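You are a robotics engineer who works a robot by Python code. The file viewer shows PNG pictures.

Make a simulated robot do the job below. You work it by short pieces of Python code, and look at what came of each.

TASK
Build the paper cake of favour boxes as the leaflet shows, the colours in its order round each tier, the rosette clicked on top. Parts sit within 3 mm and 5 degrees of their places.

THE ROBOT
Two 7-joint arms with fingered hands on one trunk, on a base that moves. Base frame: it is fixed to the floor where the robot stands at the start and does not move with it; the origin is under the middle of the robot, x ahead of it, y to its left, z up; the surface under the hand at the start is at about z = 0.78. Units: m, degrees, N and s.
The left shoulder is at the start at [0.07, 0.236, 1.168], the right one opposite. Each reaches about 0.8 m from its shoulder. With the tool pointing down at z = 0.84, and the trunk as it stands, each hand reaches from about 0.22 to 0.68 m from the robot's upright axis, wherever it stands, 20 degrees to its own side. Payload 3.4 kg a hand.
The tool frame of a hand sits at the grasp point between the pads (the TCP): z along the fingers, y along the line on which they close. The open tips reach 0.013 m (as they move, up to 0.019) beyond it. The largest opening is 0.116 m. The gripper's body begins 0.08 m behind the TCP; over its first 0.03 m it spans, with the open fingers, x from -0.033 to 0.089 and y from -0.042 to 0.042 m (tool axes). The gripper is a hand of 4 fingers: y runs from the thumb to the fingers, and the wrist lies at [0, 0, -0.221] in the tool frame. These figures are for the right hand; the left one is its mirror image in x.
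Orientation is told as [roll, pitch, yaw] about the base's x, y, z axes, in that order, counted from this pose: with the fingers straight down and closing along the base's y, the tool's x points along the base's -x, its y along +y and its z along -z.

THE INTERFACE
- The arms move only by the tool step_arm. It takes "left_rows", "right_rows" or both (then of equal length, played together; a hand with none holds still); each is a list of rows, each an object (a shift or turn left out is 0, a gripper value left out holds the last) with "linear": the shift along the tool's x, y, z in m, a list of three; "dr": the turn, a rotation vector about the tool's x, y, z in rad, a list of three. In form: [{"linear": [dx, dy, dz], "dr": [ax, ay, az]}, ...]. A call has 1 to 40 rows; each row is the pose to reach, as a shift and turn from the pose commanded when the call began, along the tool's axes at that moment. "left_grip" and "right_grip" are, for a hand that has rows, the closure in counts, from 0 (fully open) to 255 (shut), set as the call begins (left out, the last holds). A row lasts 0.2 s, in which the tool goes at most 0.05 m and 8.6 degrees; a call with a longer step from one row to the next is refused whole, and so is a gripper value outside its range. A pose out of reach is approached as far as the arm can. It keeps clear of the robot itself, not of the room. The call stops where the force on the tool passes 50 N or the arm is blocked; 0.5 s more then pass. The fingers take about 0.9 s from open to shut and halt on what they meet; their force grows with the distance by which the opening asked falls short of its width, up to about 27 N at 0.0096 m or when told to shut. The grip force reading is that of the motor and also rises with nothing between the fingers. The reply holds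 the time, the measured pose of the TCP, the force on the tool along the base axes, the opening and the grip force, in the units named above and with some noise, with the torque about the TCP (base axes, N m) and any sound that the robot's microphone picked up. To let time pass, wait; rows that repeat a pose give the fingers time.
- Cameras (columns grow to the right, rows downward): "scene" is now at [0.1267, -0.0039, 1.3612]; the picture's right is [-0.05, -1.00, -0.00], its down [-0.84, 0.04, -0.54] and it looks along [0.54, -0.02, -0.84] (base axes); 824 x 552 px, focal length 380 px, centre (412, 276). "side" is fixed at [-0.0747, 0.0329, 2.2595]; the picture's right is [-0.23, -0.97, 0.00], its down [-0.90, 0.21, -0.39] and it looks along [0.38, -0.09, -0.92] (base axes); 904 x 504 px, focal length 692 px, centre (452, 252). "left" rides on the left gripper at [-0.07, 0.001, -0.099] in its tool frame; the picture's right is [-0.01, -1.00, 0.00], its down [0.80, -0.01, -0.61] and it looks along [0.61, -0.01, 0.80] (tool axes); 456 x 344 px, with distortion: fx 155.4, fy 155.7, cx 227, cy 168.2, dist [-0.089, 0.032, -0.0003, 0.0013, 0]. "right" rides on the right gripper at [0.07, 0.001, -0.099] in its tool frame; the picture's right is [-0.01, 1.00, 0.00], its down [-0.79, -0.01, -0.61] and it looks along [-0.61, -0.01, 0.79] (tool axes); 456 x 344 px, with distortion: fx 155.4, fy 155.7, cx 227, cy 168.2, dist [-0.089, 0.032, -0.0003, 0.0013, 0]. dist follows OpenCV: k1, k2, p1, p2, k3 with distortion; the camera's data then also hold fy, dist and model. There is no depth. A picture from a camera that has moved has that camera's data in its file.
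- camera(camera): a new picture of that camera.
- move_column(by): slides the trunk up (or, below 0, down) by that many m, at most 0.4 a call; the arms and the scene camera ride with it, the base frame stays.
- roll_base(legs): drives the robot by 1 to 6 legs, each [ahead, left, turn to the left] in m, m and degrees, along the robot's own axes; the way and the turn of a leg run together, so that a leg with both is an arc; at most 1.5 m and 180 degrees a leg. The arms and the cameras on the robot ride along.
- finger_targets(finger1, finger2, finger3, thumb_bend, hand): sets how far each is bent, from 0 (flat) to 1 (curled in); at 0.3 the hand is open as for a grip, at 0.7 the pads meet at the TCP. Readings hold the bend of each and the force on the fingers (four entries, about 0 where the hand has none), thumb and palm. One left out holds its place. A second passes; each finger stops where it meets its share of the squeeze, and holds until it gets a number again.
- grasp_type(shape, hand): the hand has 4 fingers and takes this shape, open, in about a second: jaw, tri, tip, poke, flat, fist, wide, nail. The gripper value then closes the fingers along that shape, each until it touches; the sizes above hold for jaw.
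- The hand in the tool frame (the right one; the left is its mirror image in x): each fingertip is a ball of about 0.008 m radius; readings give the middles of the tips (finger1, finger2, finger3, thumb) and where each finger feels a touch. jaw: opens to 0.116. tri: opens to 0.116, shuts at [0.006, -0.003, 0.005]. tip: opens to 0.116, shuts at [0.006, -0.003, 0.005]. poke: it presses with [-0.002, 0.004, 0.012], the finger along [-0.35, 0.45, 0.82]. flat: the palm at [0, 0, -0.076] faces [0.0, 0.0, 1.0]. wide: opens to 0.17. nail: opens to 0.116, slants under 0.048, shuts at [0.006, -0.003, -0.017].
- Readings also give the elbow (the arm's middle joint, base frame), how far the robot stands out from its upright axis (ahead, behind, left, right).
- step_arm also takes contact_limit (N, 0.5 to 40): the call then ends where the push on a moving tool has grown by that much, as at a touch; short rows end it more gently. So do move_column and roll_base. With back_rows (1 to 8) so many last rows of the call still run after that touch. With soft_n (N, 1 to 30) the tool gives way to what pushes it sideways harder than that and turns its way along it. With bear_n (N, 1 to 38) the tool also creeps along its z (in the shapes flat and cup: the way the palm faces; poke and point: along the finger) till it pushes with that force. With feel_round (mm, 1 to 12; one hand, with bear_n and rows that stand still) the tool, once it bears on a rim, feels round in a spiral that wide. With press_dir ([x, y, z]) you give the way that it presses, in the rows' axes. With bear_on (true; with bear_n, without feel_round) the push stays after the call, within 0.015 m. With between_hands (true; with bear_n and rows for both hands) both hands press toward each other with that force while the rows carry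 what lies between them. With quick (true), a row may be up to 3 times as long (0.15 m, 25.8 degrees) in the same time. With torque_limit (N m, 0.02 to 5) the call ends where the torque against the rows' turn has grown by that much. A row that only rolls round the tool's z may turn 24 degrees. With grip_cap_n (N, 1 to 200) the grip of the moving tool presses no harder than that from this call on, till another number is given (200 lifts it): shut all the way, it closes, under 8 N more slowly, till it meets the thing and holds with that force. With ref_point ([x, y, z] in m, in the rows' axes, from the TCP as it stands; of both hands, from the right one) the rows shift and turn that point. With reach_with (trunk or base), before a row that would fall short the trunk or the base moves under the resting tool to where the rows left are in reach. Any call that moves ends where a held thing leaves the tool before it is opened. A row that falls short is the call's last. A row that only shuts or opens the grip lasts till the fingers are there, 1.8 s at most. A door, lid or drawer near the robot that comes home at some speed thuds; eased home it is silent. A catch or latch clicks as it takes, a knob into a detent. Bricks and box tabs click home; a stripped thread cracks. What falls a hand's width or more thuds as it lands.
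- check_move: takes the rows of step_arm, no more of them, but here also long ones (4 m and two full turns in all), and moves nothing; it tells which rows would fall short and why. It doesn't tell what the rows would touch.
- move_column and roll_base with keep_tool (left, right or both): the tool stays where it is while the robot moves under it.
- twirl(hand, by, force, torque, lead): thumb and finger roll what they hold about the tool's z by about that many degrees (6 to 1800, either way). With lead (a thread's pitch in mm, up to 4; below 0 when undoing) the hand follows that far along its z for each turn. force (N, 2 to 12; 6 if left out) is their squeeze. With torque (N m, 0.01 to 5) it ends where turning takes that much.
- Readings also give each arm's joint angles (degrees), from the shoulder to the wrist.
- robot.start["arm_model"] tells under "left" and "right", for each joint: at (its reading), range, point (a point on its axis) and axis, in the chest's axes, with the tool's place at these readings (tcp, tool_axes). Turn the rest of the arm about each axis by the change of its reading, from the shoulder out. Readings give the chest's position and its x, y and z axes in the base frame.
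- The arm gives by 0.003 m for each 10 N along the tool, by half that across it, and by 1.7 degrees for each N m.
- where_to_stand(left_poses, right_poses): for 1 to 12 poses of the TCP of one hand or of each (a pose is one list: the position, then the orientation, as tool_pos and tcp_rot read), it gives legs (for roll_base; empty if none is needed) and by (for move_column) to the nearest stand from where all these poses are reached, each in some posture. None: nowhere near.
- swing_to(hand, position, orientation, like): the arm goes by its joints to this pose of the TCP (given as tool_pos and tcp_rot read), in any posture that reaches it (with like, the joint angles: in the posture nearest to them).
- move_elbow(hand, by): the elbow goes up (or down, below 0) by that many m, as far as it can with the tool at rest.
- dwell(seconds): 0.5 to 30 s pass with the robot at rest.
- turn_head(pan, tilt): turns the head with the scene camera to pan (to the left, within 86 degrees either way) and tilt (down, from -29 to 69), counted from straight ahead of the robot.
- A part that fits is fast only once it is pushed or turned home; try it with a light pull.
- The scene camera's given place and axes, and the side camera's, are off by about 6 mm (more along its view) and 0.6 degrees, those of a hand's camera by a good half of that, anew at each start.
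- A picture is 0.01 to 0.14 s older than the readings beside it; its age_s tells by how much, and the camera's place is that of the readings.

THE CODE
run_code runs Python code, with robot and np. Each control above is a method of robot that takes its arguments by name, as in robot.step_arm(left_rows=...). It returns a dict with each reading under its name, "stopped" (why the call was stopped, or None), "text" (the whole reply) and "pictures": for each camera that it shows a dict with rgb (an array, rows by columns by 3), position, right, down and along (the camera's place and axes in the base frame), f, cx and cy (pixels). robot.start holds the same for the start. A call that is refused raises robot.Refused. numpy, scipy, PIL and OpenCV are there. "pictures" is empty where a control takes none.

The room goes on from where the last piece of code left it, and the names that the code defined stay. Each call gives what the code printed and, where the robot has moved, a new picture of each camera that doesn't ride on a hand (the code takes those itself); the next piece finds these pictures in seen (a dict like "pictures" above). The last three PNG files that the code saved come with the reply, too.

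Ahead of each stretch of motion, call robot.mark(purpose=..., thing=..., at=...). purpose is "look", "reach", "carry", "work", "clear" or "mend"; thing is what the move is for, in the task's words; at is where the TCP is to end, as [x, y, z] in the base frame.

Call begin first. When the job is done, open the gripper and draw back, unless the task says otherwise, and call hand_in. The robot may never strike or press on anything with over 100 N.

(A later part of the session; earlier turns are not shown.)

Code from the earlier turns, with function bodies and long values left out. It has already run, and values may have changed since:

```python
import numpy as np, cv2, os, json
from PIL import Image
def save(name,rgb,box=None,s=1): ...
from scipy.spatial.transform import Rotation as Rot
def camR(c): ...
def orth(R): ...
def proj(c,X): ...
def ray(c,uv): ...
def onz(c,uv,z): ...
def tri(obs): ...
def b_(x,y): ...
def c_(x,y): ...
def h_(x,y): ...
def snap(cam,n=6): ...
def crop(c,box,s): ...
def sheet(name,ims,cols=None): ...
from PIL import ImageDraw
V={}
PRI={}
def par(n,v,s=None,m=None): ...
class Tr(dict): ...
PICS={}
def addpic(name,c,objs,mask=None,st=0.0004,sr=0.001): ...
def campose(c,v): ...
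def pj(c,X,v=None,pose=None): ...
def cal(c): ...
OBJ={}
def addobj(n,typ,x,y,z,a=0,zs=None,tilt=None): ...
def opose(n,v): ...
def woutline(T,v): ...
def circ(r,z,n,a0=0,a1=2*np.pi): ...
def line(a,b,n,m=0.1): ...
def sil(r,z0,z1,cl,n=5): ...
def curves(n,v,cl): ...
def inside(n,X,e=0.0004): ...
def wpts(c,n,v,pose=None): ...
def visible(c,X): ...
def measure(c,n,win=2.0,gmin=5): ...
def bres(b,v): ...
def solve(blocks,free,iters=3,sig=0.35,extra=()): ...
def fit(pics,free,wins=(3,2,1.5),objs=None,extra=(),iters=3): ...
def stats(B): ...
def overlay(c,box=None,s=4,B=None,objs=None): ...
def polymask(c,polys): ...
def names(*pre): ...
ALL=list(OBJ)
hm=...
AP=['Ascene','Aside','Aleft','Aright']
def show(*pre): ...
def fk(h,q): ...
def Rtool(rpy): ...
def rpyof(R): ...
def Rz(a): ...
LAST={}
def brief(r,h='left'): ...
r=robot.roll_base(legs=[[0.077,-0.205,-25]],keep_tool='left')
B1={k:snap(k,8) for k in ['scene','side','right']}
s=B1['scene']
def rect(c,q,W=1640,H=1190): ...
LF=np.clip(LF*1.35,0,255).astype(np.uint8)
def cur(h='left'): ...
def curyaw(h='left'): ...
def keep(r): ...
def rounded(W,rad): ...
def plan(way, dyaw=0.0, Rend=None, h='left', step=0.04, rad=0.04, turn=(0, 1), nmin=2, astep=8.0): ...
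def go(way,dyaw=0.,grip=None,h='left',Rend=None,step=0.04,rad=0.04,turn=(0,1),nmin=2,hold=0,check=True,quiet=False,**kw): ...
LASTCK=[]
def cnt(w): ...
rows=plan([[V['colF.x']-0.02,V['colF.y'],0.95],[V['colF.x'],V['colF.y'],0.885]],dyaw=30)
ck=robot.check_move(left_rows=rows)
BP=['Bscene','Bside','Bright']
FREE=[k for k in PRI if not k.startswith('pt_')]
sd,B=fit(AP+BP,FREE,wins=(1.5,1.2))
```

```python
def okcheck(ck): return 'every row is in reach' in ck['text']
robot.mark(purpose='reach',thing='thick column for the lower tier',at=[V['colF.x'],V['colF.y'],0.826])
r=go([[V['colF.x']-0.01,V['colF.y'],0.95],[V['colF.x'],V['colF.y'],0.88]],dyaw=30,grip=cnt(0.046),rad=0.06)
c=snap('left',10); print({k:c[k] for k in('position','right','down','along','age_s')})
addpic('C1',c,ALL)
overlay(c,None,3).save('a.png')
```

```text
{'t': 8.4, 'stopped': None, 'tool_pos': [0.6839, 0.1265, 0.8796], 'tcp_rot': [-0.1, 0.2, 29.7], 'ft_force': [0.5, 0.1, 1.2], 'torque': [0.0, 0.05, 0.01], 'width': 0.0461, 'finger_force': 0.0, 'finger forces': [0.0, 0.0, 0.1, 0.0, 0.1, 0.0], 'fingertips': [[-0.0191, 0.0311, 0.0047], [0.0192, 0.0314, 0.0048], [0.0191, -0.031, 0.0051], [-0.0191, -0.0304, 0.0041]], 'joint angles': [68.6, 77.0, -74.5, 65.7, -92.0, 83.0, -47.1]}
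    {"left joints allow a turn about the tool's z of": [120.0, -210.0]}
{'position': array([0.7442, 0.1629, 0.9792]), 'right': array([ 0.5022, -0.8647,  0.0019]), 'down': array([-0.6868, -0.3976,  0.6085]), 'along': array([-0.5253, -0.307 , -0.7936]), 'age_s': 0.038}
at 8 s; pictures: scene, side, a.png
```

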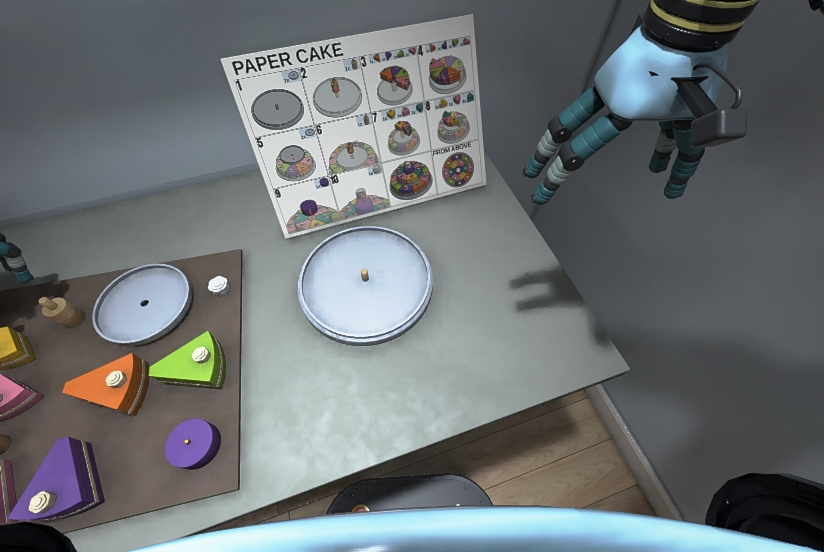

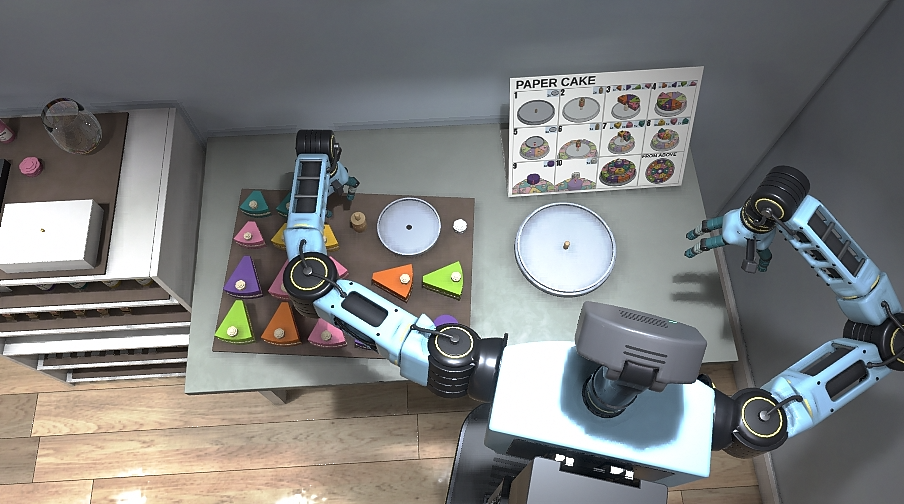

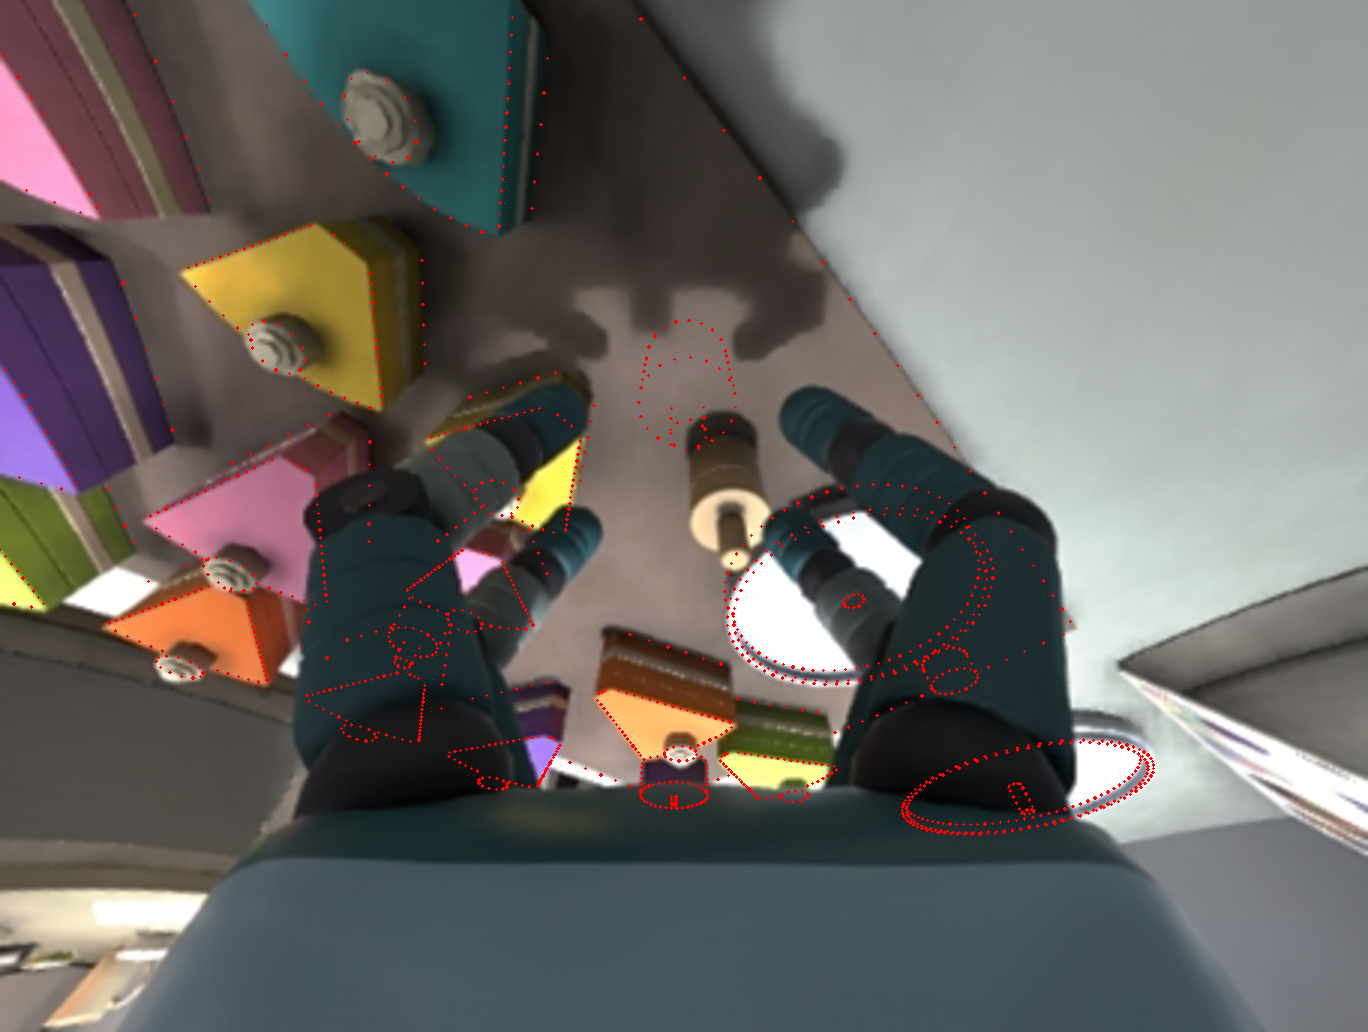

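```python
print(r['text'])
def moved(n,x=None,y=None,z=None,a=None,tilt=None,zs=None):
    # a new instance of a part, for after it has moved
    base=n.split('#')[0]; k=1
    while f'{base}#{k}' in OBJ: k+=1
    m=f'{base}#{k}'
    addobj(m,OBJ[n]['typ'],V[n+'.x'] if x is None else x,V[n+'.y'] if y is None else y,OBJ[n]['z'] if z is None else z,V.get(n+'.a',0) if a is None else a,tilt=tilt,zs=zs)
    NOW[base]=m; return m
NOW={k:k for k in ALL}
def now(): return list(NOW.values())
def m3(c,polys,s=3): return polymask(c,[[(x/s,y/s) for x,y in p] for p in polys])
JAW46=[[(0,1032),(280,820),(285,600),(295,500),(400,450),(540,372),(600,385),(595,440),(520,515),(600,495),(612,545),(510,665),(548,780),(820,780),(860,680),(755,550),(760,500),(820,500),(900,590),(905,560),(770,440),(780,378),(840,378),(1065,505),(1090,800),(1300,1032)]]
C1=PICS['C1'];C1['mask']=m3(C1,JAW46)
cs=snap('scene',6);cd=snap('side',6)
X,e=tri([(cal(C1),np.array([730,520])/3),(cal(cs),np.array([53.,307])),(cal(cd),np.array([358.5,219.5]))]);print(X,e)
m=moved('colF',X[0],X[1])
addpic('C1s',cs,now(),mask=polymask(cs,[[(0,515),(80,530),(80,552),(0,552)],[(0,225),(40,260),(40,290),(0,290)]]));C1['objs']=now()
addpic('C1d',cd,now(),mask=polymask(cd,[[(280,290),(285,125),(340,125),(365,180),(355,203),(328,215),(338,275),(440,318),(510,335),(510,400),(430,400)]]))
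sd,B=fit(['C1','C1s','C1d'],[m+'.x',m+'.y'],wins=(5,3,2),objs=[m])
FREE=[k for k in PRI if not k.startswith('pt_')]
CP=['C1','C1s','C1d']
sd,B=fit(AP+BP+CP,FREE,wins=(2.5,1.5,1.2));print(stats(B))
show('B','S');show('colF',m,'mat');show('left','C1')
overlay(C1,None,3,B).save('a.png');overlay(cd,(205,170,640,370),3.5,B).save('b.png')
```

```text
t: 8.4
left_tool_pos: [0.6839, 0.1265, 0.8796]
left_tcp_rot: [-0.1, 0.2, 29.7]
left_ft_force: [0.5, 0.1, 1.2]
left_torque: [0.0, 0.05, 0.01]
left_width: 0.0461
left_finger_force: 0.0
left_shape: jaw
left_bend: [0.54, 0.54, 0.54, 0.54]
left_finger forces: [0.0, 0.0, 0.1, 0.0, 0.1, 0.0]
left_fingertips: [[-0.0191, 0.0311, 0.0047], [0.0192, 0.0314, 0.0048], [0.0191, -0.031, 0.0051], [-0.0191, -0.0304, 0.0041]]
left_joint angles: [68.6, 77.0, -74.5, 65.7, -92.0, 83.0, -47.1]
left_elbow: [0.3837, 0.1703, 1.1396]
right_tool_pos: [0.3032, -0.5767, 1.0882]
right_tcp_rot: [0.0, 0.1, -25.2]
right_ft_force: [-0.1, 0.7, 0.4]
right_torque: [-0.02, -0.02, 0.0]
right_width: 0.1158
right_finger_force: 0.0
right_shape: jaw
right_bend: [0.3, 0.3, 0.3, 0.3]
right_finger forces: [0.1, 0.0, 0.0, 0.1, 0.1, 0.0]
right_fingertips: [[0.0189, 0.0661, 0.0047], [-0.019, 0.0666, 0.0049], [-0.0186, -0.0656, 0.005], [0.0189, -0.0662, 0.0049]]
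right_joint angles: [88.2, 54.0, -60.7, 115.0, -78.5, 115.5, 153.3]
right_elbow: [0.0711, -0.7248, 1.174]
left joints allow a turn about the tool's z of: [120.0, -210.0]
trunk travel left (down, up): [-0.673, 0.267]
robot x, y, heading: [0.0323, -0.216, -25.0]
stands out: [0.515, 0.263, 0.671, 0.515]
chest position: [0.0325, -0.2154, 1.1654]
chest axes: [[0.9055, -0.4244, -0.0024], [0.4244, 0.9055, -0.0009], [0.0025, -0.0002, 1.0]]
head pan, tilt: [-2.7, 57.3]
[0.6487 0.085  0.8299] [array([-0.2,  0.5]), array([0.9, 0.5]), array([-0.4, -0.5])]
{'Ascene': (1031, 0.14), 'Aside': (668, 0.11), 'Aleft': (646, 0.13), 'Aright': (697, 0.19), 'Bscene': (527, 0.13), 'Bside': (718, 0.11), 'Bright': (101, 0.24), 'C1': (378, 0.17), 'C1s': (532, 0.13), 'C1d': (751, 0.11)}
{'B.R': (105.4, 0.9), 'B.r0': (17.4, 0.9), 'B.h': (41.5, 0.2), 'B.rk': (90.1, 0.9), 'B.kr': (10.6, 0.1), 'B.kh': (10.4, 0.2), 'B.g': (0.4, 0.4), 'B.dal': (1.1, 0.8), 'S.R': (67.9, 0.7), 'S.r0': (14.1, 0.8), 'S.h': (35.5, 0.2), 'S.rk': (54.6, 0.8), 'S.kr': (8.6, 0.1), 'S.kh': (10.1, 0.3), 'S.g': (0.2, 0.4), 'S.dal': (0.3, 1.8)}
{'mat.z': (788.9, 2.2), 'colF.r': (16.5, 0.1), 'colF.h': (42.5, 0.2), 'colF.pr': (5.3, 0.2), 'colF.ph': (21.7, 0.3), 'colF.x': (684.4, 1.0), 'colF.y': (126.5, 1.1), 'mat.x': (0.0, 0.0), 'mat.y': (0.0, 0.0), 'mat.0x': (276.4, 0.9), 'mat.0y': (-87.4, 0.9), 'mat.1x': (661.5, 1.1), 'mat.1y': (-193.7, 1.1), 'mat.2x': (810.1, 1.3), 'mat.2y': (344.2, 1.3), 'mat.3x': (423.9, 1.0), 'mat.3y': (450.8, 1.1), 'colF#1.x': (648.9, 1.0), 'colF#1.y': (84.8, 1.0)}
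{'left.tx': (-0.2, 1.1), 'left.rx': (-4.8, 1.3), 'left.ty': (0.6, 1.6), 'left.ry': (3.7, 1.1), 'left.tz': (2.1, 1.9), 'left.rz': (1.5, 1.2), 'left.f': (-0.0, 1.3), 'left.cx': (-5.9, 147.8), 'left.cy': (317.7, 212.6), 'C1.ptx': (0.0, 0.4), 'C1.prx': (-0.2, 0.8), 'C1.pty': (0.0, 0.4), 'C1.pry': (-0.3, 0.8), 'C1.ptz': (-0.3, 0.3), 'C1.prz': (-0.6, 0.7)}
at 8 s; pictures: a.png, b.png
```

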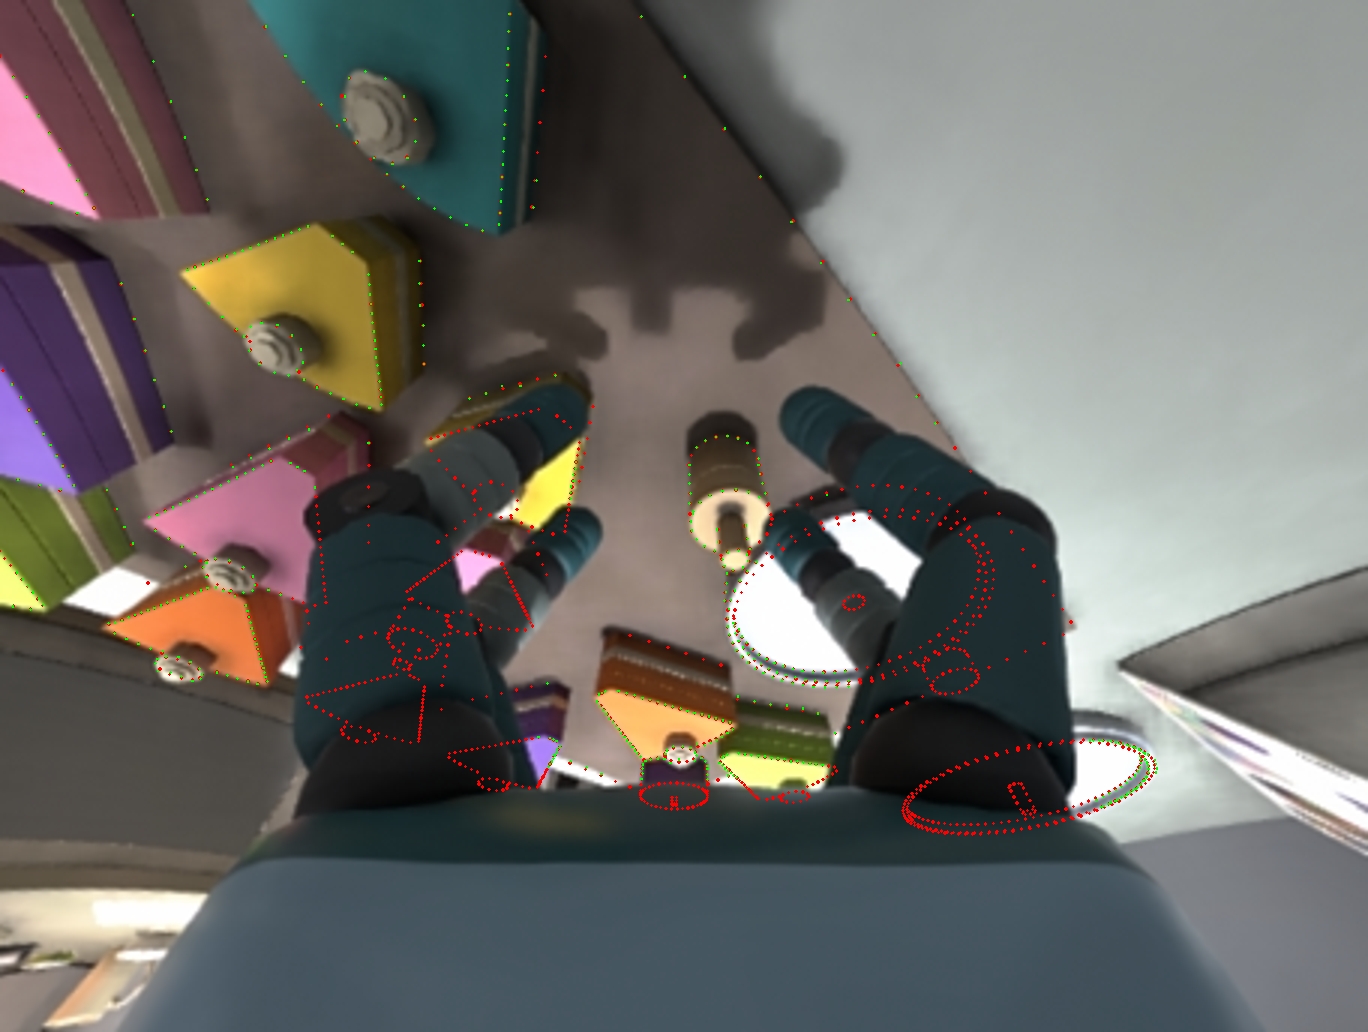

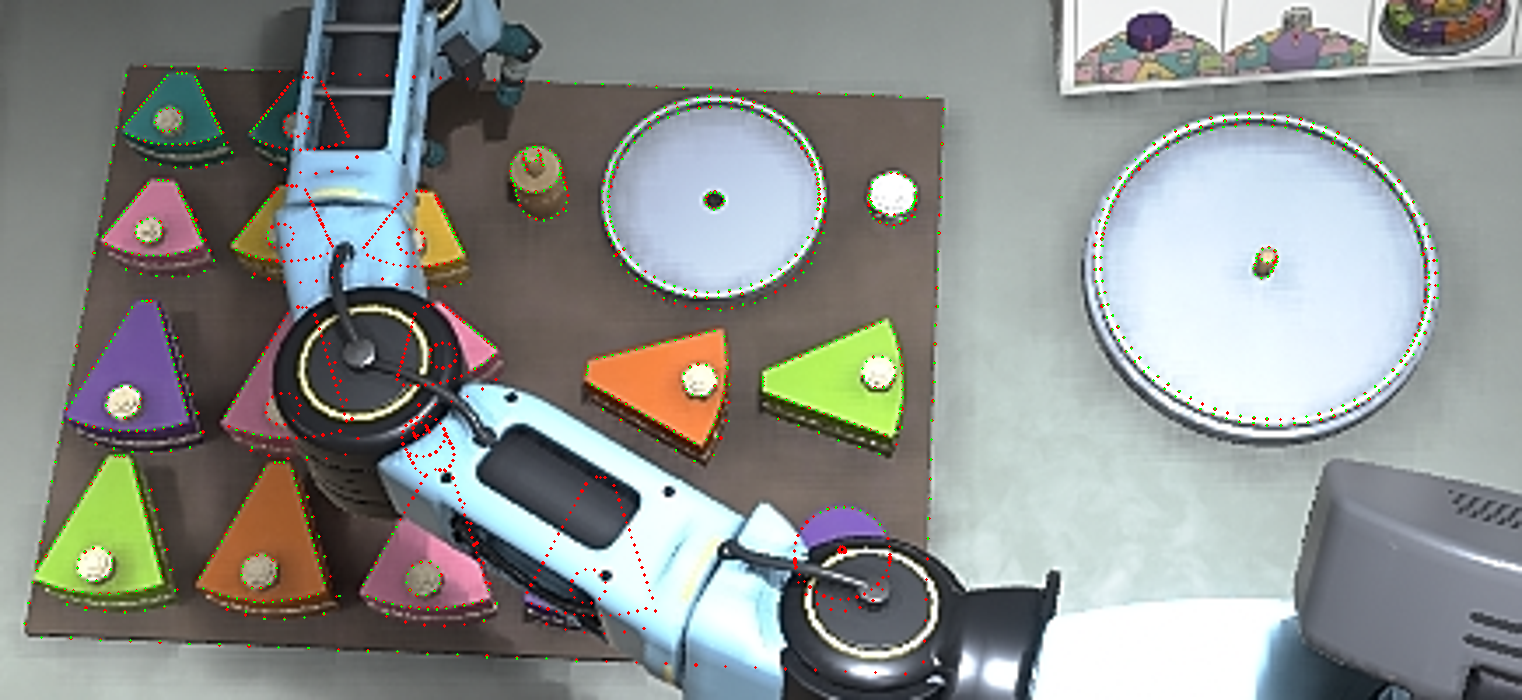

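```python
m=NOW['colF']; p=[V[m+'.x'],V[m+'.y']]
robot.mark(purpose='reach',thing='thick column for the lower tier',at=[*p,0.826])
r=go([[*p,0.876],[*p,0.826]],dyaw=30-curyaw(),rad=0.02,step=0.025)
c=snap('left',10); addpic('C2',c,now(),mask=m3(c,JAW46))
def tipsil(c,tips,pose,r=0.008,v=None):
    p,R=pose; cp=campose(c,v or V)[0]; out=[]
    for t in tips:
        X=p+R@np.array(t); d=X-cp; L=np.linalg.norm(d); d/=L; a=np.cross(d,[0,0,1.]);a/=np.linalg.norm(a);b=np.cross(d,a); th=np.linspace(0,2*np.pi,24,endpoint=False)
        out.append(X-d*r*r/L+r*np.sqrt(1-(r/L)**2)*(np.outer(np.cos(th),a)+np.outer(np.sin(th),b)))
    return np.vstack(out)
def ovtips(im,c,box,s,h='left'):
    d=ImageDraw.Draw(im)
    for u in (pj(c,tipsil(c,LAST[h+'_fingertips'],cur(h)))-box[:2])*s: d.ellipse([u[0]-1.5,u[1]-1.5,u[0]+1.5,u[1]+1.5],fill=(255,255,0))
    return im
box=(140,80,320,230)
ovtips(overlay(c,box,7),c,box,7).save('a.png')
```

```text
{'t': 10.0, 'stopped': None, 'tool_pos': [0.6491, 0.0846, 0.8266], 'tcp_rot': [0.0, 0.0, 30.1], 'ft_force': [-0.5, 1.1, 0.4], 'torque': [0.02, 0.01, -0.01], 'width': 0.0461, 'finger_force': 0.1, 'finger forces': [0.0, 0.1, 0.0, 0.0, 0.1, 0.0], 'fingertips': [[-0.0191, 0.0311, 0.0047], [0.0192, 0.0314, 0.0048], [0.0191, -0.031, 0.0051], [-0.0191, -0.0304, 0.0041]], 'joint angles': [67.9, 80.0, -84.8, 79.5, -90.7, 72.9, -35.3]}
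    {"left joints allow a turn about the tool's z of": [130.0, -200.0]}
at 10 s; pictures: scene, side, a.png
```

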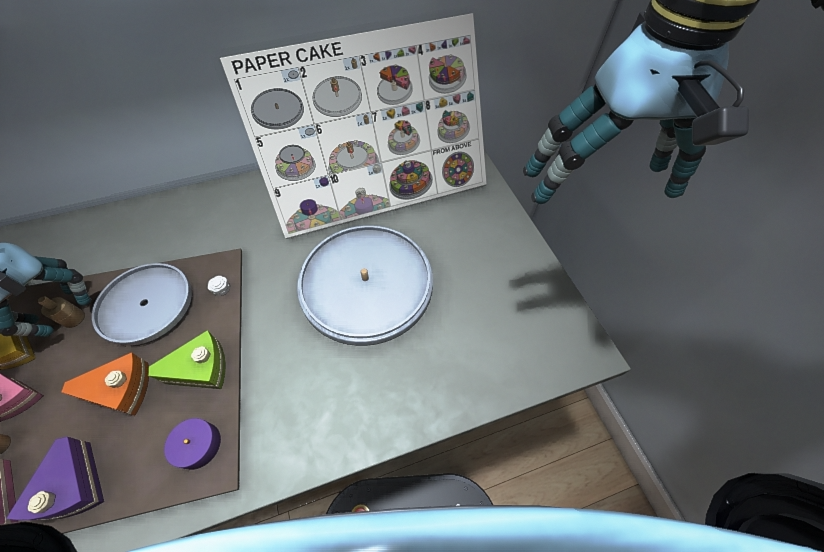

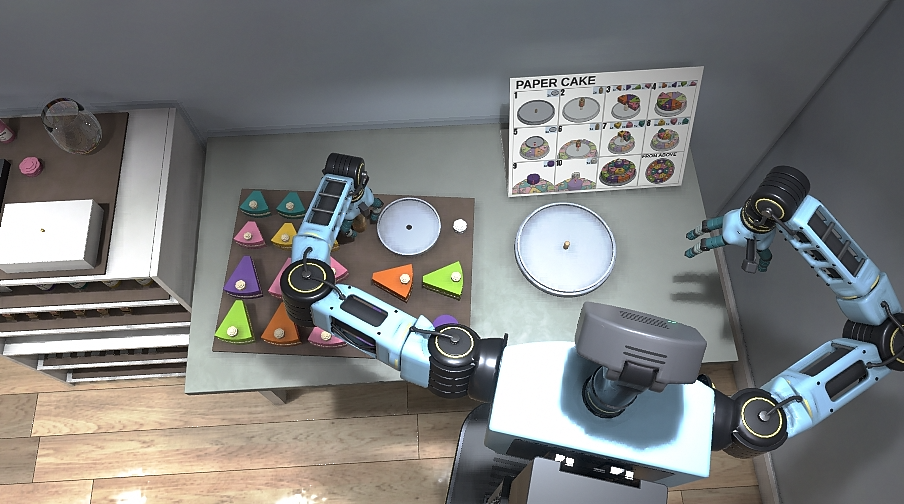

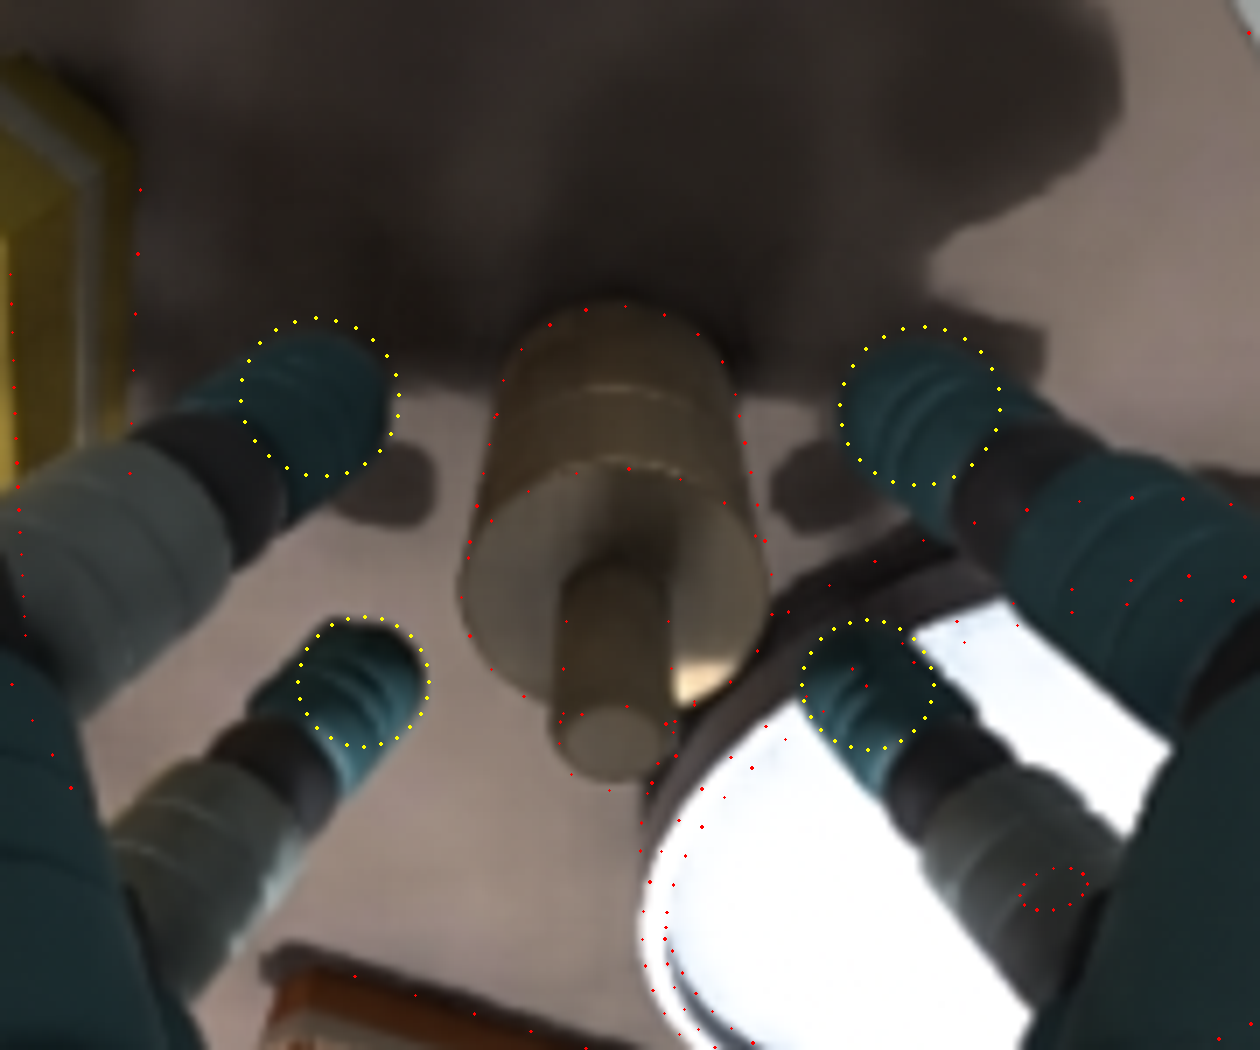

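```python
Z={'linear':[0,0,0],'dr':[0,0,0]}
def grip(g,cap=None,n=1,h='left',**kw):
    a={h+'_rows':[Z]*n,h+'_grip':int(g)}
    if cap: a['grip_cap_n']=cap
    r=robot.step_arm(**a,**kw); brief(r,h); return r
r=grip(255,12,1)
print([k for k in r if 'touch' in k],[r[k] for k in r if 'touch' in k])
```

```text
{'t': 11.9, 'stopped': None, 'tool_pos': [0.6494, 0.0844, 0.8264], 'tcp_rot': [0.0, 0.0, 30.1], 'ft_force': [0.0, -0.9, 0.4], 'torque': [0.02, 0.0, -0.01], 'width': 0.0083, 'finger_force': 12.0, 'finger forces': [13.3, 11.8, 12.1, 0.0, 10.4, 0.0], 'fingertips': [[-0.0188, 0.0091, 0.0037], [0.0189, 0.007, 0.0033], [0.0184, -0.009, 0.0035], [-0.0202, -0.0075, 0.0027]], 'joint angles': [67.8, 80.0, -84.7, 79.5, -90.8, 72.9, -35.3]}
    {"left joints allow a turn about the tool's z of": [130.0, -200.0]}
['left_touch'] [[[-0.0142, 0.006, 0.0033], [0.0149, 0.0067, 0.0048], [0.015, -0.0077, 0.0062], [-0.0155, -0.0064, 0.0033]]]
at 12 s; pictures: scene, side
```

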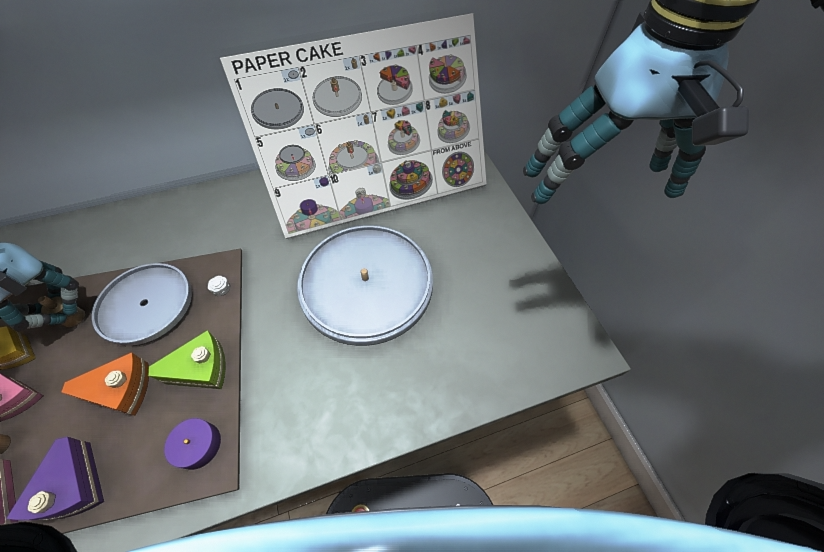

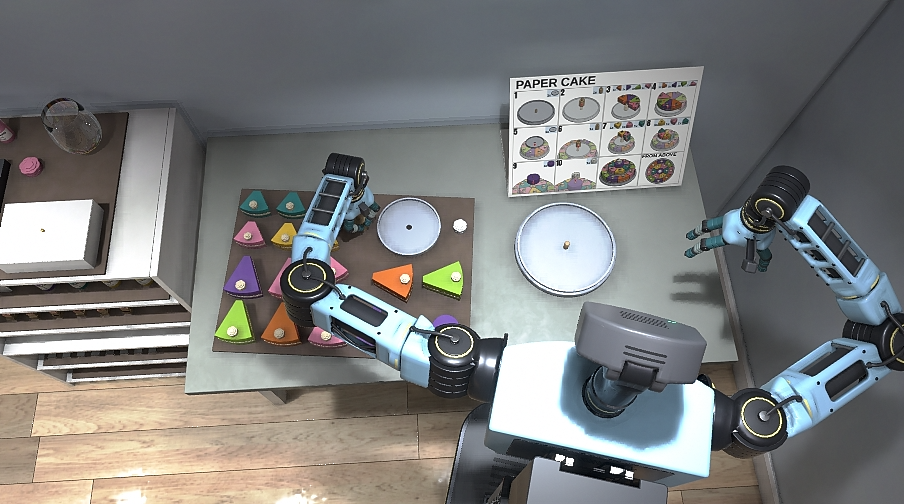

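```python
C0=np.array([V['bp.x'],V['bp.y']]); p=cur()[0]
robot.mark(purpose='carry',thing='thick column onto the peg of the big plate',at=[*C0,0.835])
r=go([[p[0],p[1],0.92],[*C0,0.92],[*C0,0.872]],dyaw=-20-curyaw(),rad=0.05,turn=(0.08,0.9))
c=snap('left',10);cs=snap('scene',6);cd=snap('side',6)
p=cur()[0]; m=moved('colF',p[0],p[1],p[2]-0.0377,tilt=0.03,zs=0.003)
addpic('D1',c,now());addpic('D1s',cs,now());addpic('D1d',cd,now())
overlay(c,None,3).save('a.png');overlay(cs,(270,170,460,360),6).save('b.png')
```

```text
{'t': 16.7, 'stopped': None, 'tool_pos': [0.4869, -0.369, 0.869], 'tcp_rot': [0.1, -0.2, -19.8], 'ft_force': [-0.4, -0.9, -0.6], 'torque': [0.02, 0.0, -0.02], 'width': 0.0079, 'finger_force': 12.5, 'finger forces': [14.8, 12.8, 14.6, 0.1, 11.7, 0.1], 'fingertips': [[-0.0186, 0.0078, 0.0031], [0.0193, 0.0072, 0.0023], [0.0184, -0.009, 0.0035], [-0.0203, -0.0066, 0.0024]], 'joint angles': [75.4, 23.9, -84.4, 90.2, -103.7, 89.6, -18.9]}
    {"left joints allow a turn about the tool's z of": [150.0, -210.0]}
at 17 s; pictures: scene, side, a.png, b.png
```

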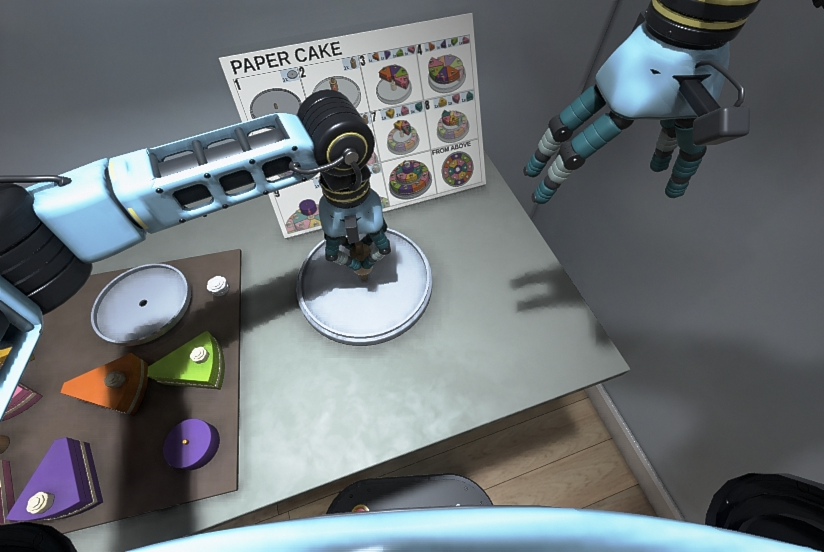

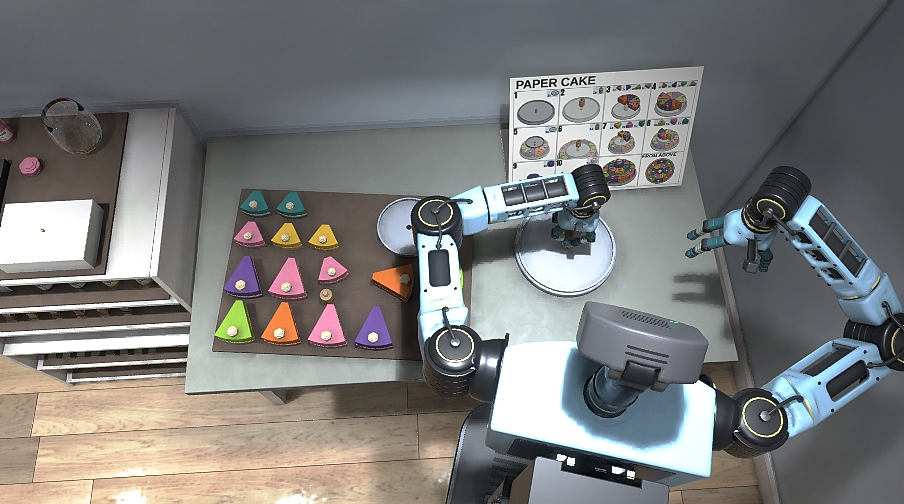

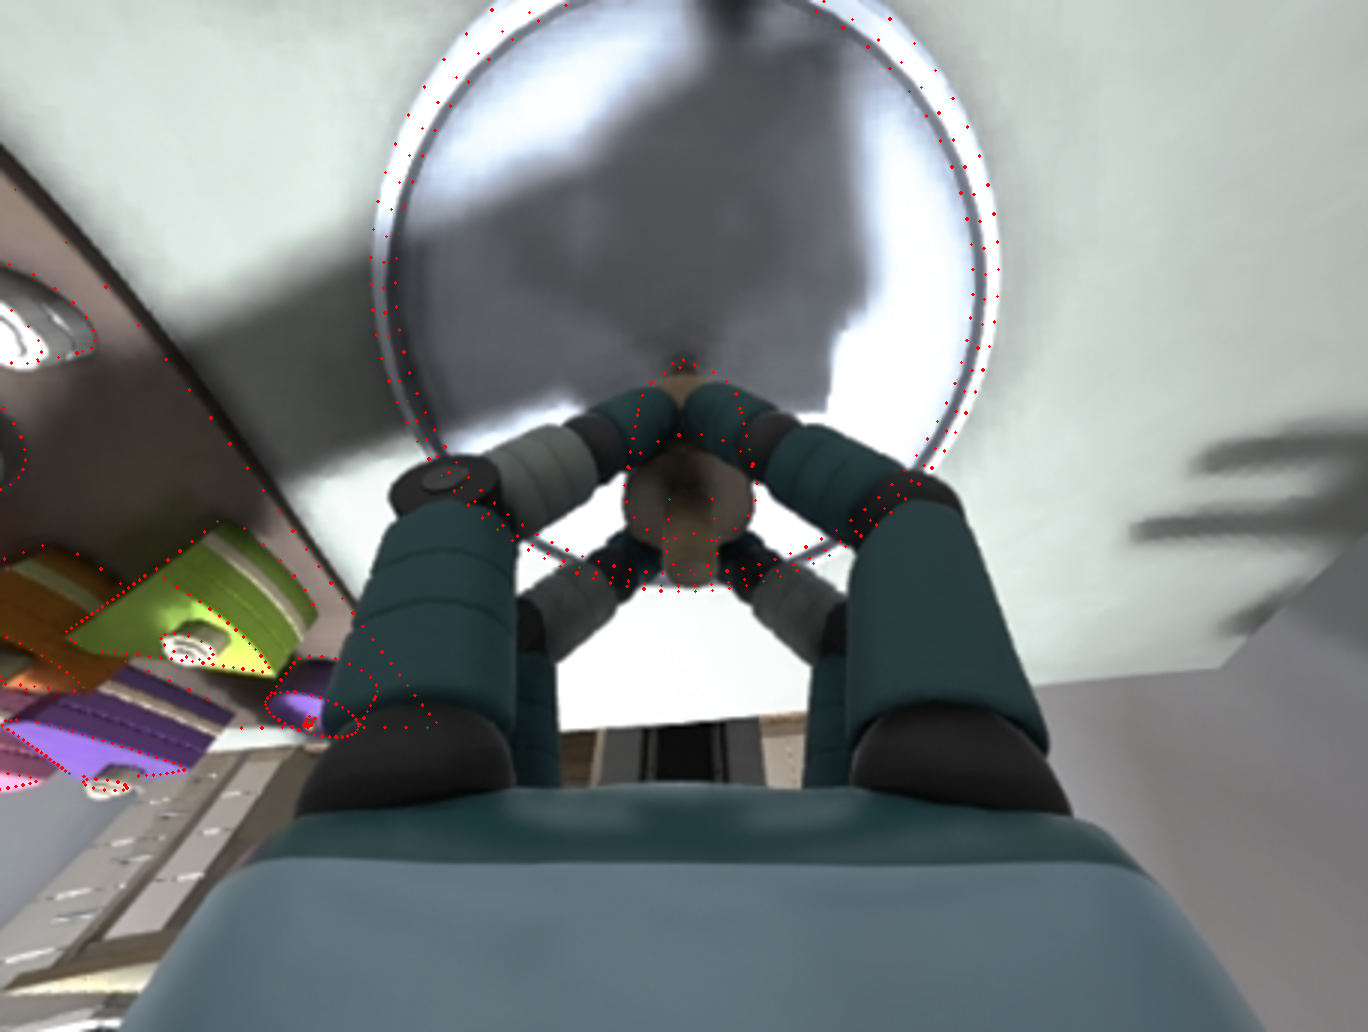

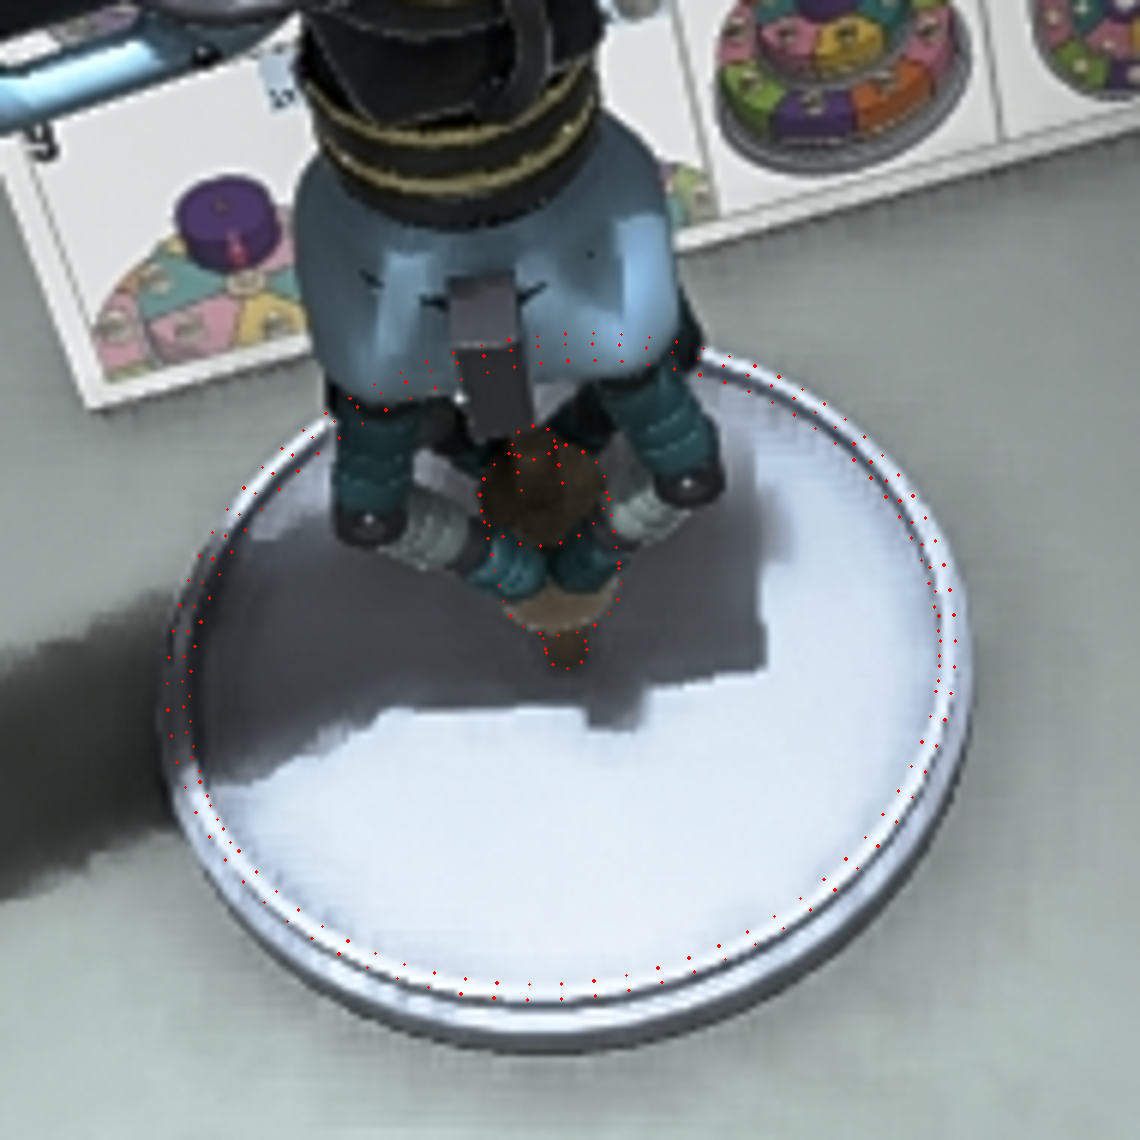

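```python
_curves=curves
par('bp.rb',0.117,0.003)
def curves(n,v,cl):
    X,t,w,ci=_curves(n,v,cl)
    if OBJ[n]['typ']=='bp':
        w=np.where(ci==0,0.4,w); w=np.where(ci==2,0.8,w)
        X2,t2=circ(v['bp.rb'],0,80); return np.vstack([X,X2]),np.vstack([t,t2]),np.concatenate([w,np.full(80,0.5)]),np.concatenate([ci,np.full(80,9)])
    return X,t,w,ci
JAWC=[[(0,1032),(290,810),(330,680),(385,480),(450,445),(540,420),(640,378),(683,395),(720,374),(790,412),(960,475),(1060,750),(1300,1032),(830,780),(800,650),(715,580),(725,535),(760,520),(850,600),(850,545),(745,470),(700,452),(660,452),(620,470),(525,540),(525,590),(620,525),(660,545),(640,600),(565,665),(565,785),(830,780),(1300,1032)]]
def handmask(c,polys,s=3,dil=1):
    m=m3(c,polys,s); m[258:,:]|=True if False else m[258:,:]
    return cv2.dilate(m.astype(np.uint8),np.ones((2*dil+1,2*dil+1),np.uint8)).astype(bool)
JAWC=[[(0,1032),(290,810),(330,680),(385,480),(450,445),(540,420),(640,378),(683,395),(675,448),(620,470),(525,540),(525,590),(620,525),(660,545),(640,600),(565,665),(565,785),(800,785),(800,650),(715,580),(725,535),(760,520),(850,600),(850,545),(745,470),(690,448),(683,395),(720,374),(790,412),(960,475),(1060,750),(1300,1032)]]
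D1=PICS['D1'];D1['mask']=handmask(D1,JAWC)
def zm(c,polys,box,s): return polymask(c,[[(box[0]+x/s,box[1]+y/s) for x,y in p] for p in polys])
PICS['D1s']['mask']=zm(cs,[[(290,0),(700,0),(730,500),(620,580),(550,598),(470,595),(325,540)]],(270,170),6)|polymask(cs,[[(0,170),(330,85),(380,130),(380,200),(290,195),(95,270),(50,330),(0,425)],[(0,515),(80,530),(80,552),(0,552)]])
PICS['D1d']['mask']=polymask(cd,[[(410,198),(600,160),(612,200),(600,250),(548,246),(548,218),(470,240),(472,330),(510,335),(510,400),(415,400)]])
DP=['D1','D1s','D1d']
FREE=[k for k in PRI if not k.startswith('pt_')]
sd,B=fit(AP+BP+CP+['C2']+DP,FREE,wins=(2,1.5,1.2));print(stats(B))
show('B','S');show('colF',m,'bp');show('left','D1','D1s');print(V['mat.z'])
overlay(D1,(100,0,350,220),5.5,B).save('a.png')
for nm,(p_,rpy) in {'C1':([0.6839,0.1265,0.8796],[-0.1,0.2,29.7]),'C2':([0.6491,0.0846,0.8266],[0,0,30.1]),'D1':([0.4869,-0.369,0.869],[0.1,-0.2,-19.8]),'Aleft':([0.5155,0.1368,1.0718],[0,0,-0.1])}.items():
    c_=PICS[nm];Rt=Rtool(rpy);print(nm,Rt.T@(c_['position']-p_),Rot.from_matrix(c_['R']@Rt).as_rotvec())
```

```text
{'Ascene': (1005, 0.14), 'Aside': (650, 0.1), 'Aleft': (630, 0.14), 'Aright': (671, 0.18), 'Bscene': (499, 0.12), 'Bside': (685, 0.11), 'Bright': (95, 0.22), 'C1': (371, 0.18), 'C1s': (504, 0.12), 'C1d': (719, 0.1), 'C2': (239, 0.26), 'D1': (202, 0.26), 'D1s': (377, 0.16), 'D1d': (774, 0.1)}
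{'B.R': (105.5, 0.9), 'B.r0': (17.3, 0.9), 'B.h': (41.5, 0.1), 'B.rk': (90.1, 0.9), 'B.kr': (10.6, 0.1), 'B.kh': (10.4, 0.2), 'B.g': (0.4, 0.3), 'B.dal': (1.2, 0.7), 'S.R': (67.9, 0.7), 'S.r0': (14.2, 0.7), 'S.h': (35.6, 0.1), 'S.rk': (54.6, 0.7), 'S.kr': (8.6, 0.1), 'S.kh': (10.2, 0.3), 'S.g': (0.2, 0.4), 'S.dal': (0.0, 1.4)}
{'colF.r': (16.4, 0.0), 'colF.h': (42.7, 0.2), 'colF.pr': (5.4, 0.2), 'colF.ph': (21.6, 0.3), 'colF.x': (684.1, 0.8), 'colF.y': (126.9, 0.9), 'bp.ro': (111.4, 0.1), 'bp.ri': (107.3, 0.1), 'bp.h': (8.0, 0.1), 'bp.pr': (5.8, 0.1), 'bp.ph': (23.6, 0.4), 'bp.x': (487.1, 0.8), 'bp.y': (-366.8, 0.8), 'bp.z': (796.0, 1.8), 'colF#2.x': (486.0, 0.9), 'colF#2.y': (-367.7, 1.0), 'colF#2.z': (832.6, 1.8), 'colF#2.tx': (-13.5, 12.6), 'colF#2.ty': (-6.3, 14.2), 'bp.rb': (116.3, 0.1)}
{'left.tx': (-0.4, 0.9), 'left.rx': (-6.3, 1.0), 'left.ty': (0.4, 1.3), 'left.ry': (4.6, 0.9), 'left.tz': (2.8, 1.5), 'left.rz': (-0.3, 1.0), 'left.f': (-0.5, 1.0), 'left.cx': (95.5, 124.1), 'left.cy': (95.2, 168.3), 'D1.ptx': (0.4, 0.3), 'D1.prx': (-0.4, 0.6), 'D1.pty': (0.0, 0.3), 'D1.pry': (-0.2, 0.8), 'D1.ptz': (-0.3, 0.2), 'D1.prz': (-0.9, 0.6), 'D1s.ptx': (-0.1, 0.3), 'D1s.prx': (0.1, 0.6), 'D1s.pty': (-0.0, 0.3), 'D1s.pry': (-0.1, 0.6), 'D1s.ptz': (0.0, 0.3), 'D1s.prz': (0.1, 0.6)}
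0.7881025481747557
C1 [-0.0701  0.0016 -0.0998] [ 0.5077 -0.512   1.5176]
C2 [-0.07    0.0013 -0.0986] [ 0.5099 -0.5141  1.52  ]
D1 [-0.0692  0.0027 -0.1004] [ 0.5083 -0.5151  1.5204]
Aleft [-0.0708  0.0016 -0.0989] [ 0.5099 -0.5154  1.5178]
at 17 s; pictures: a.png
```

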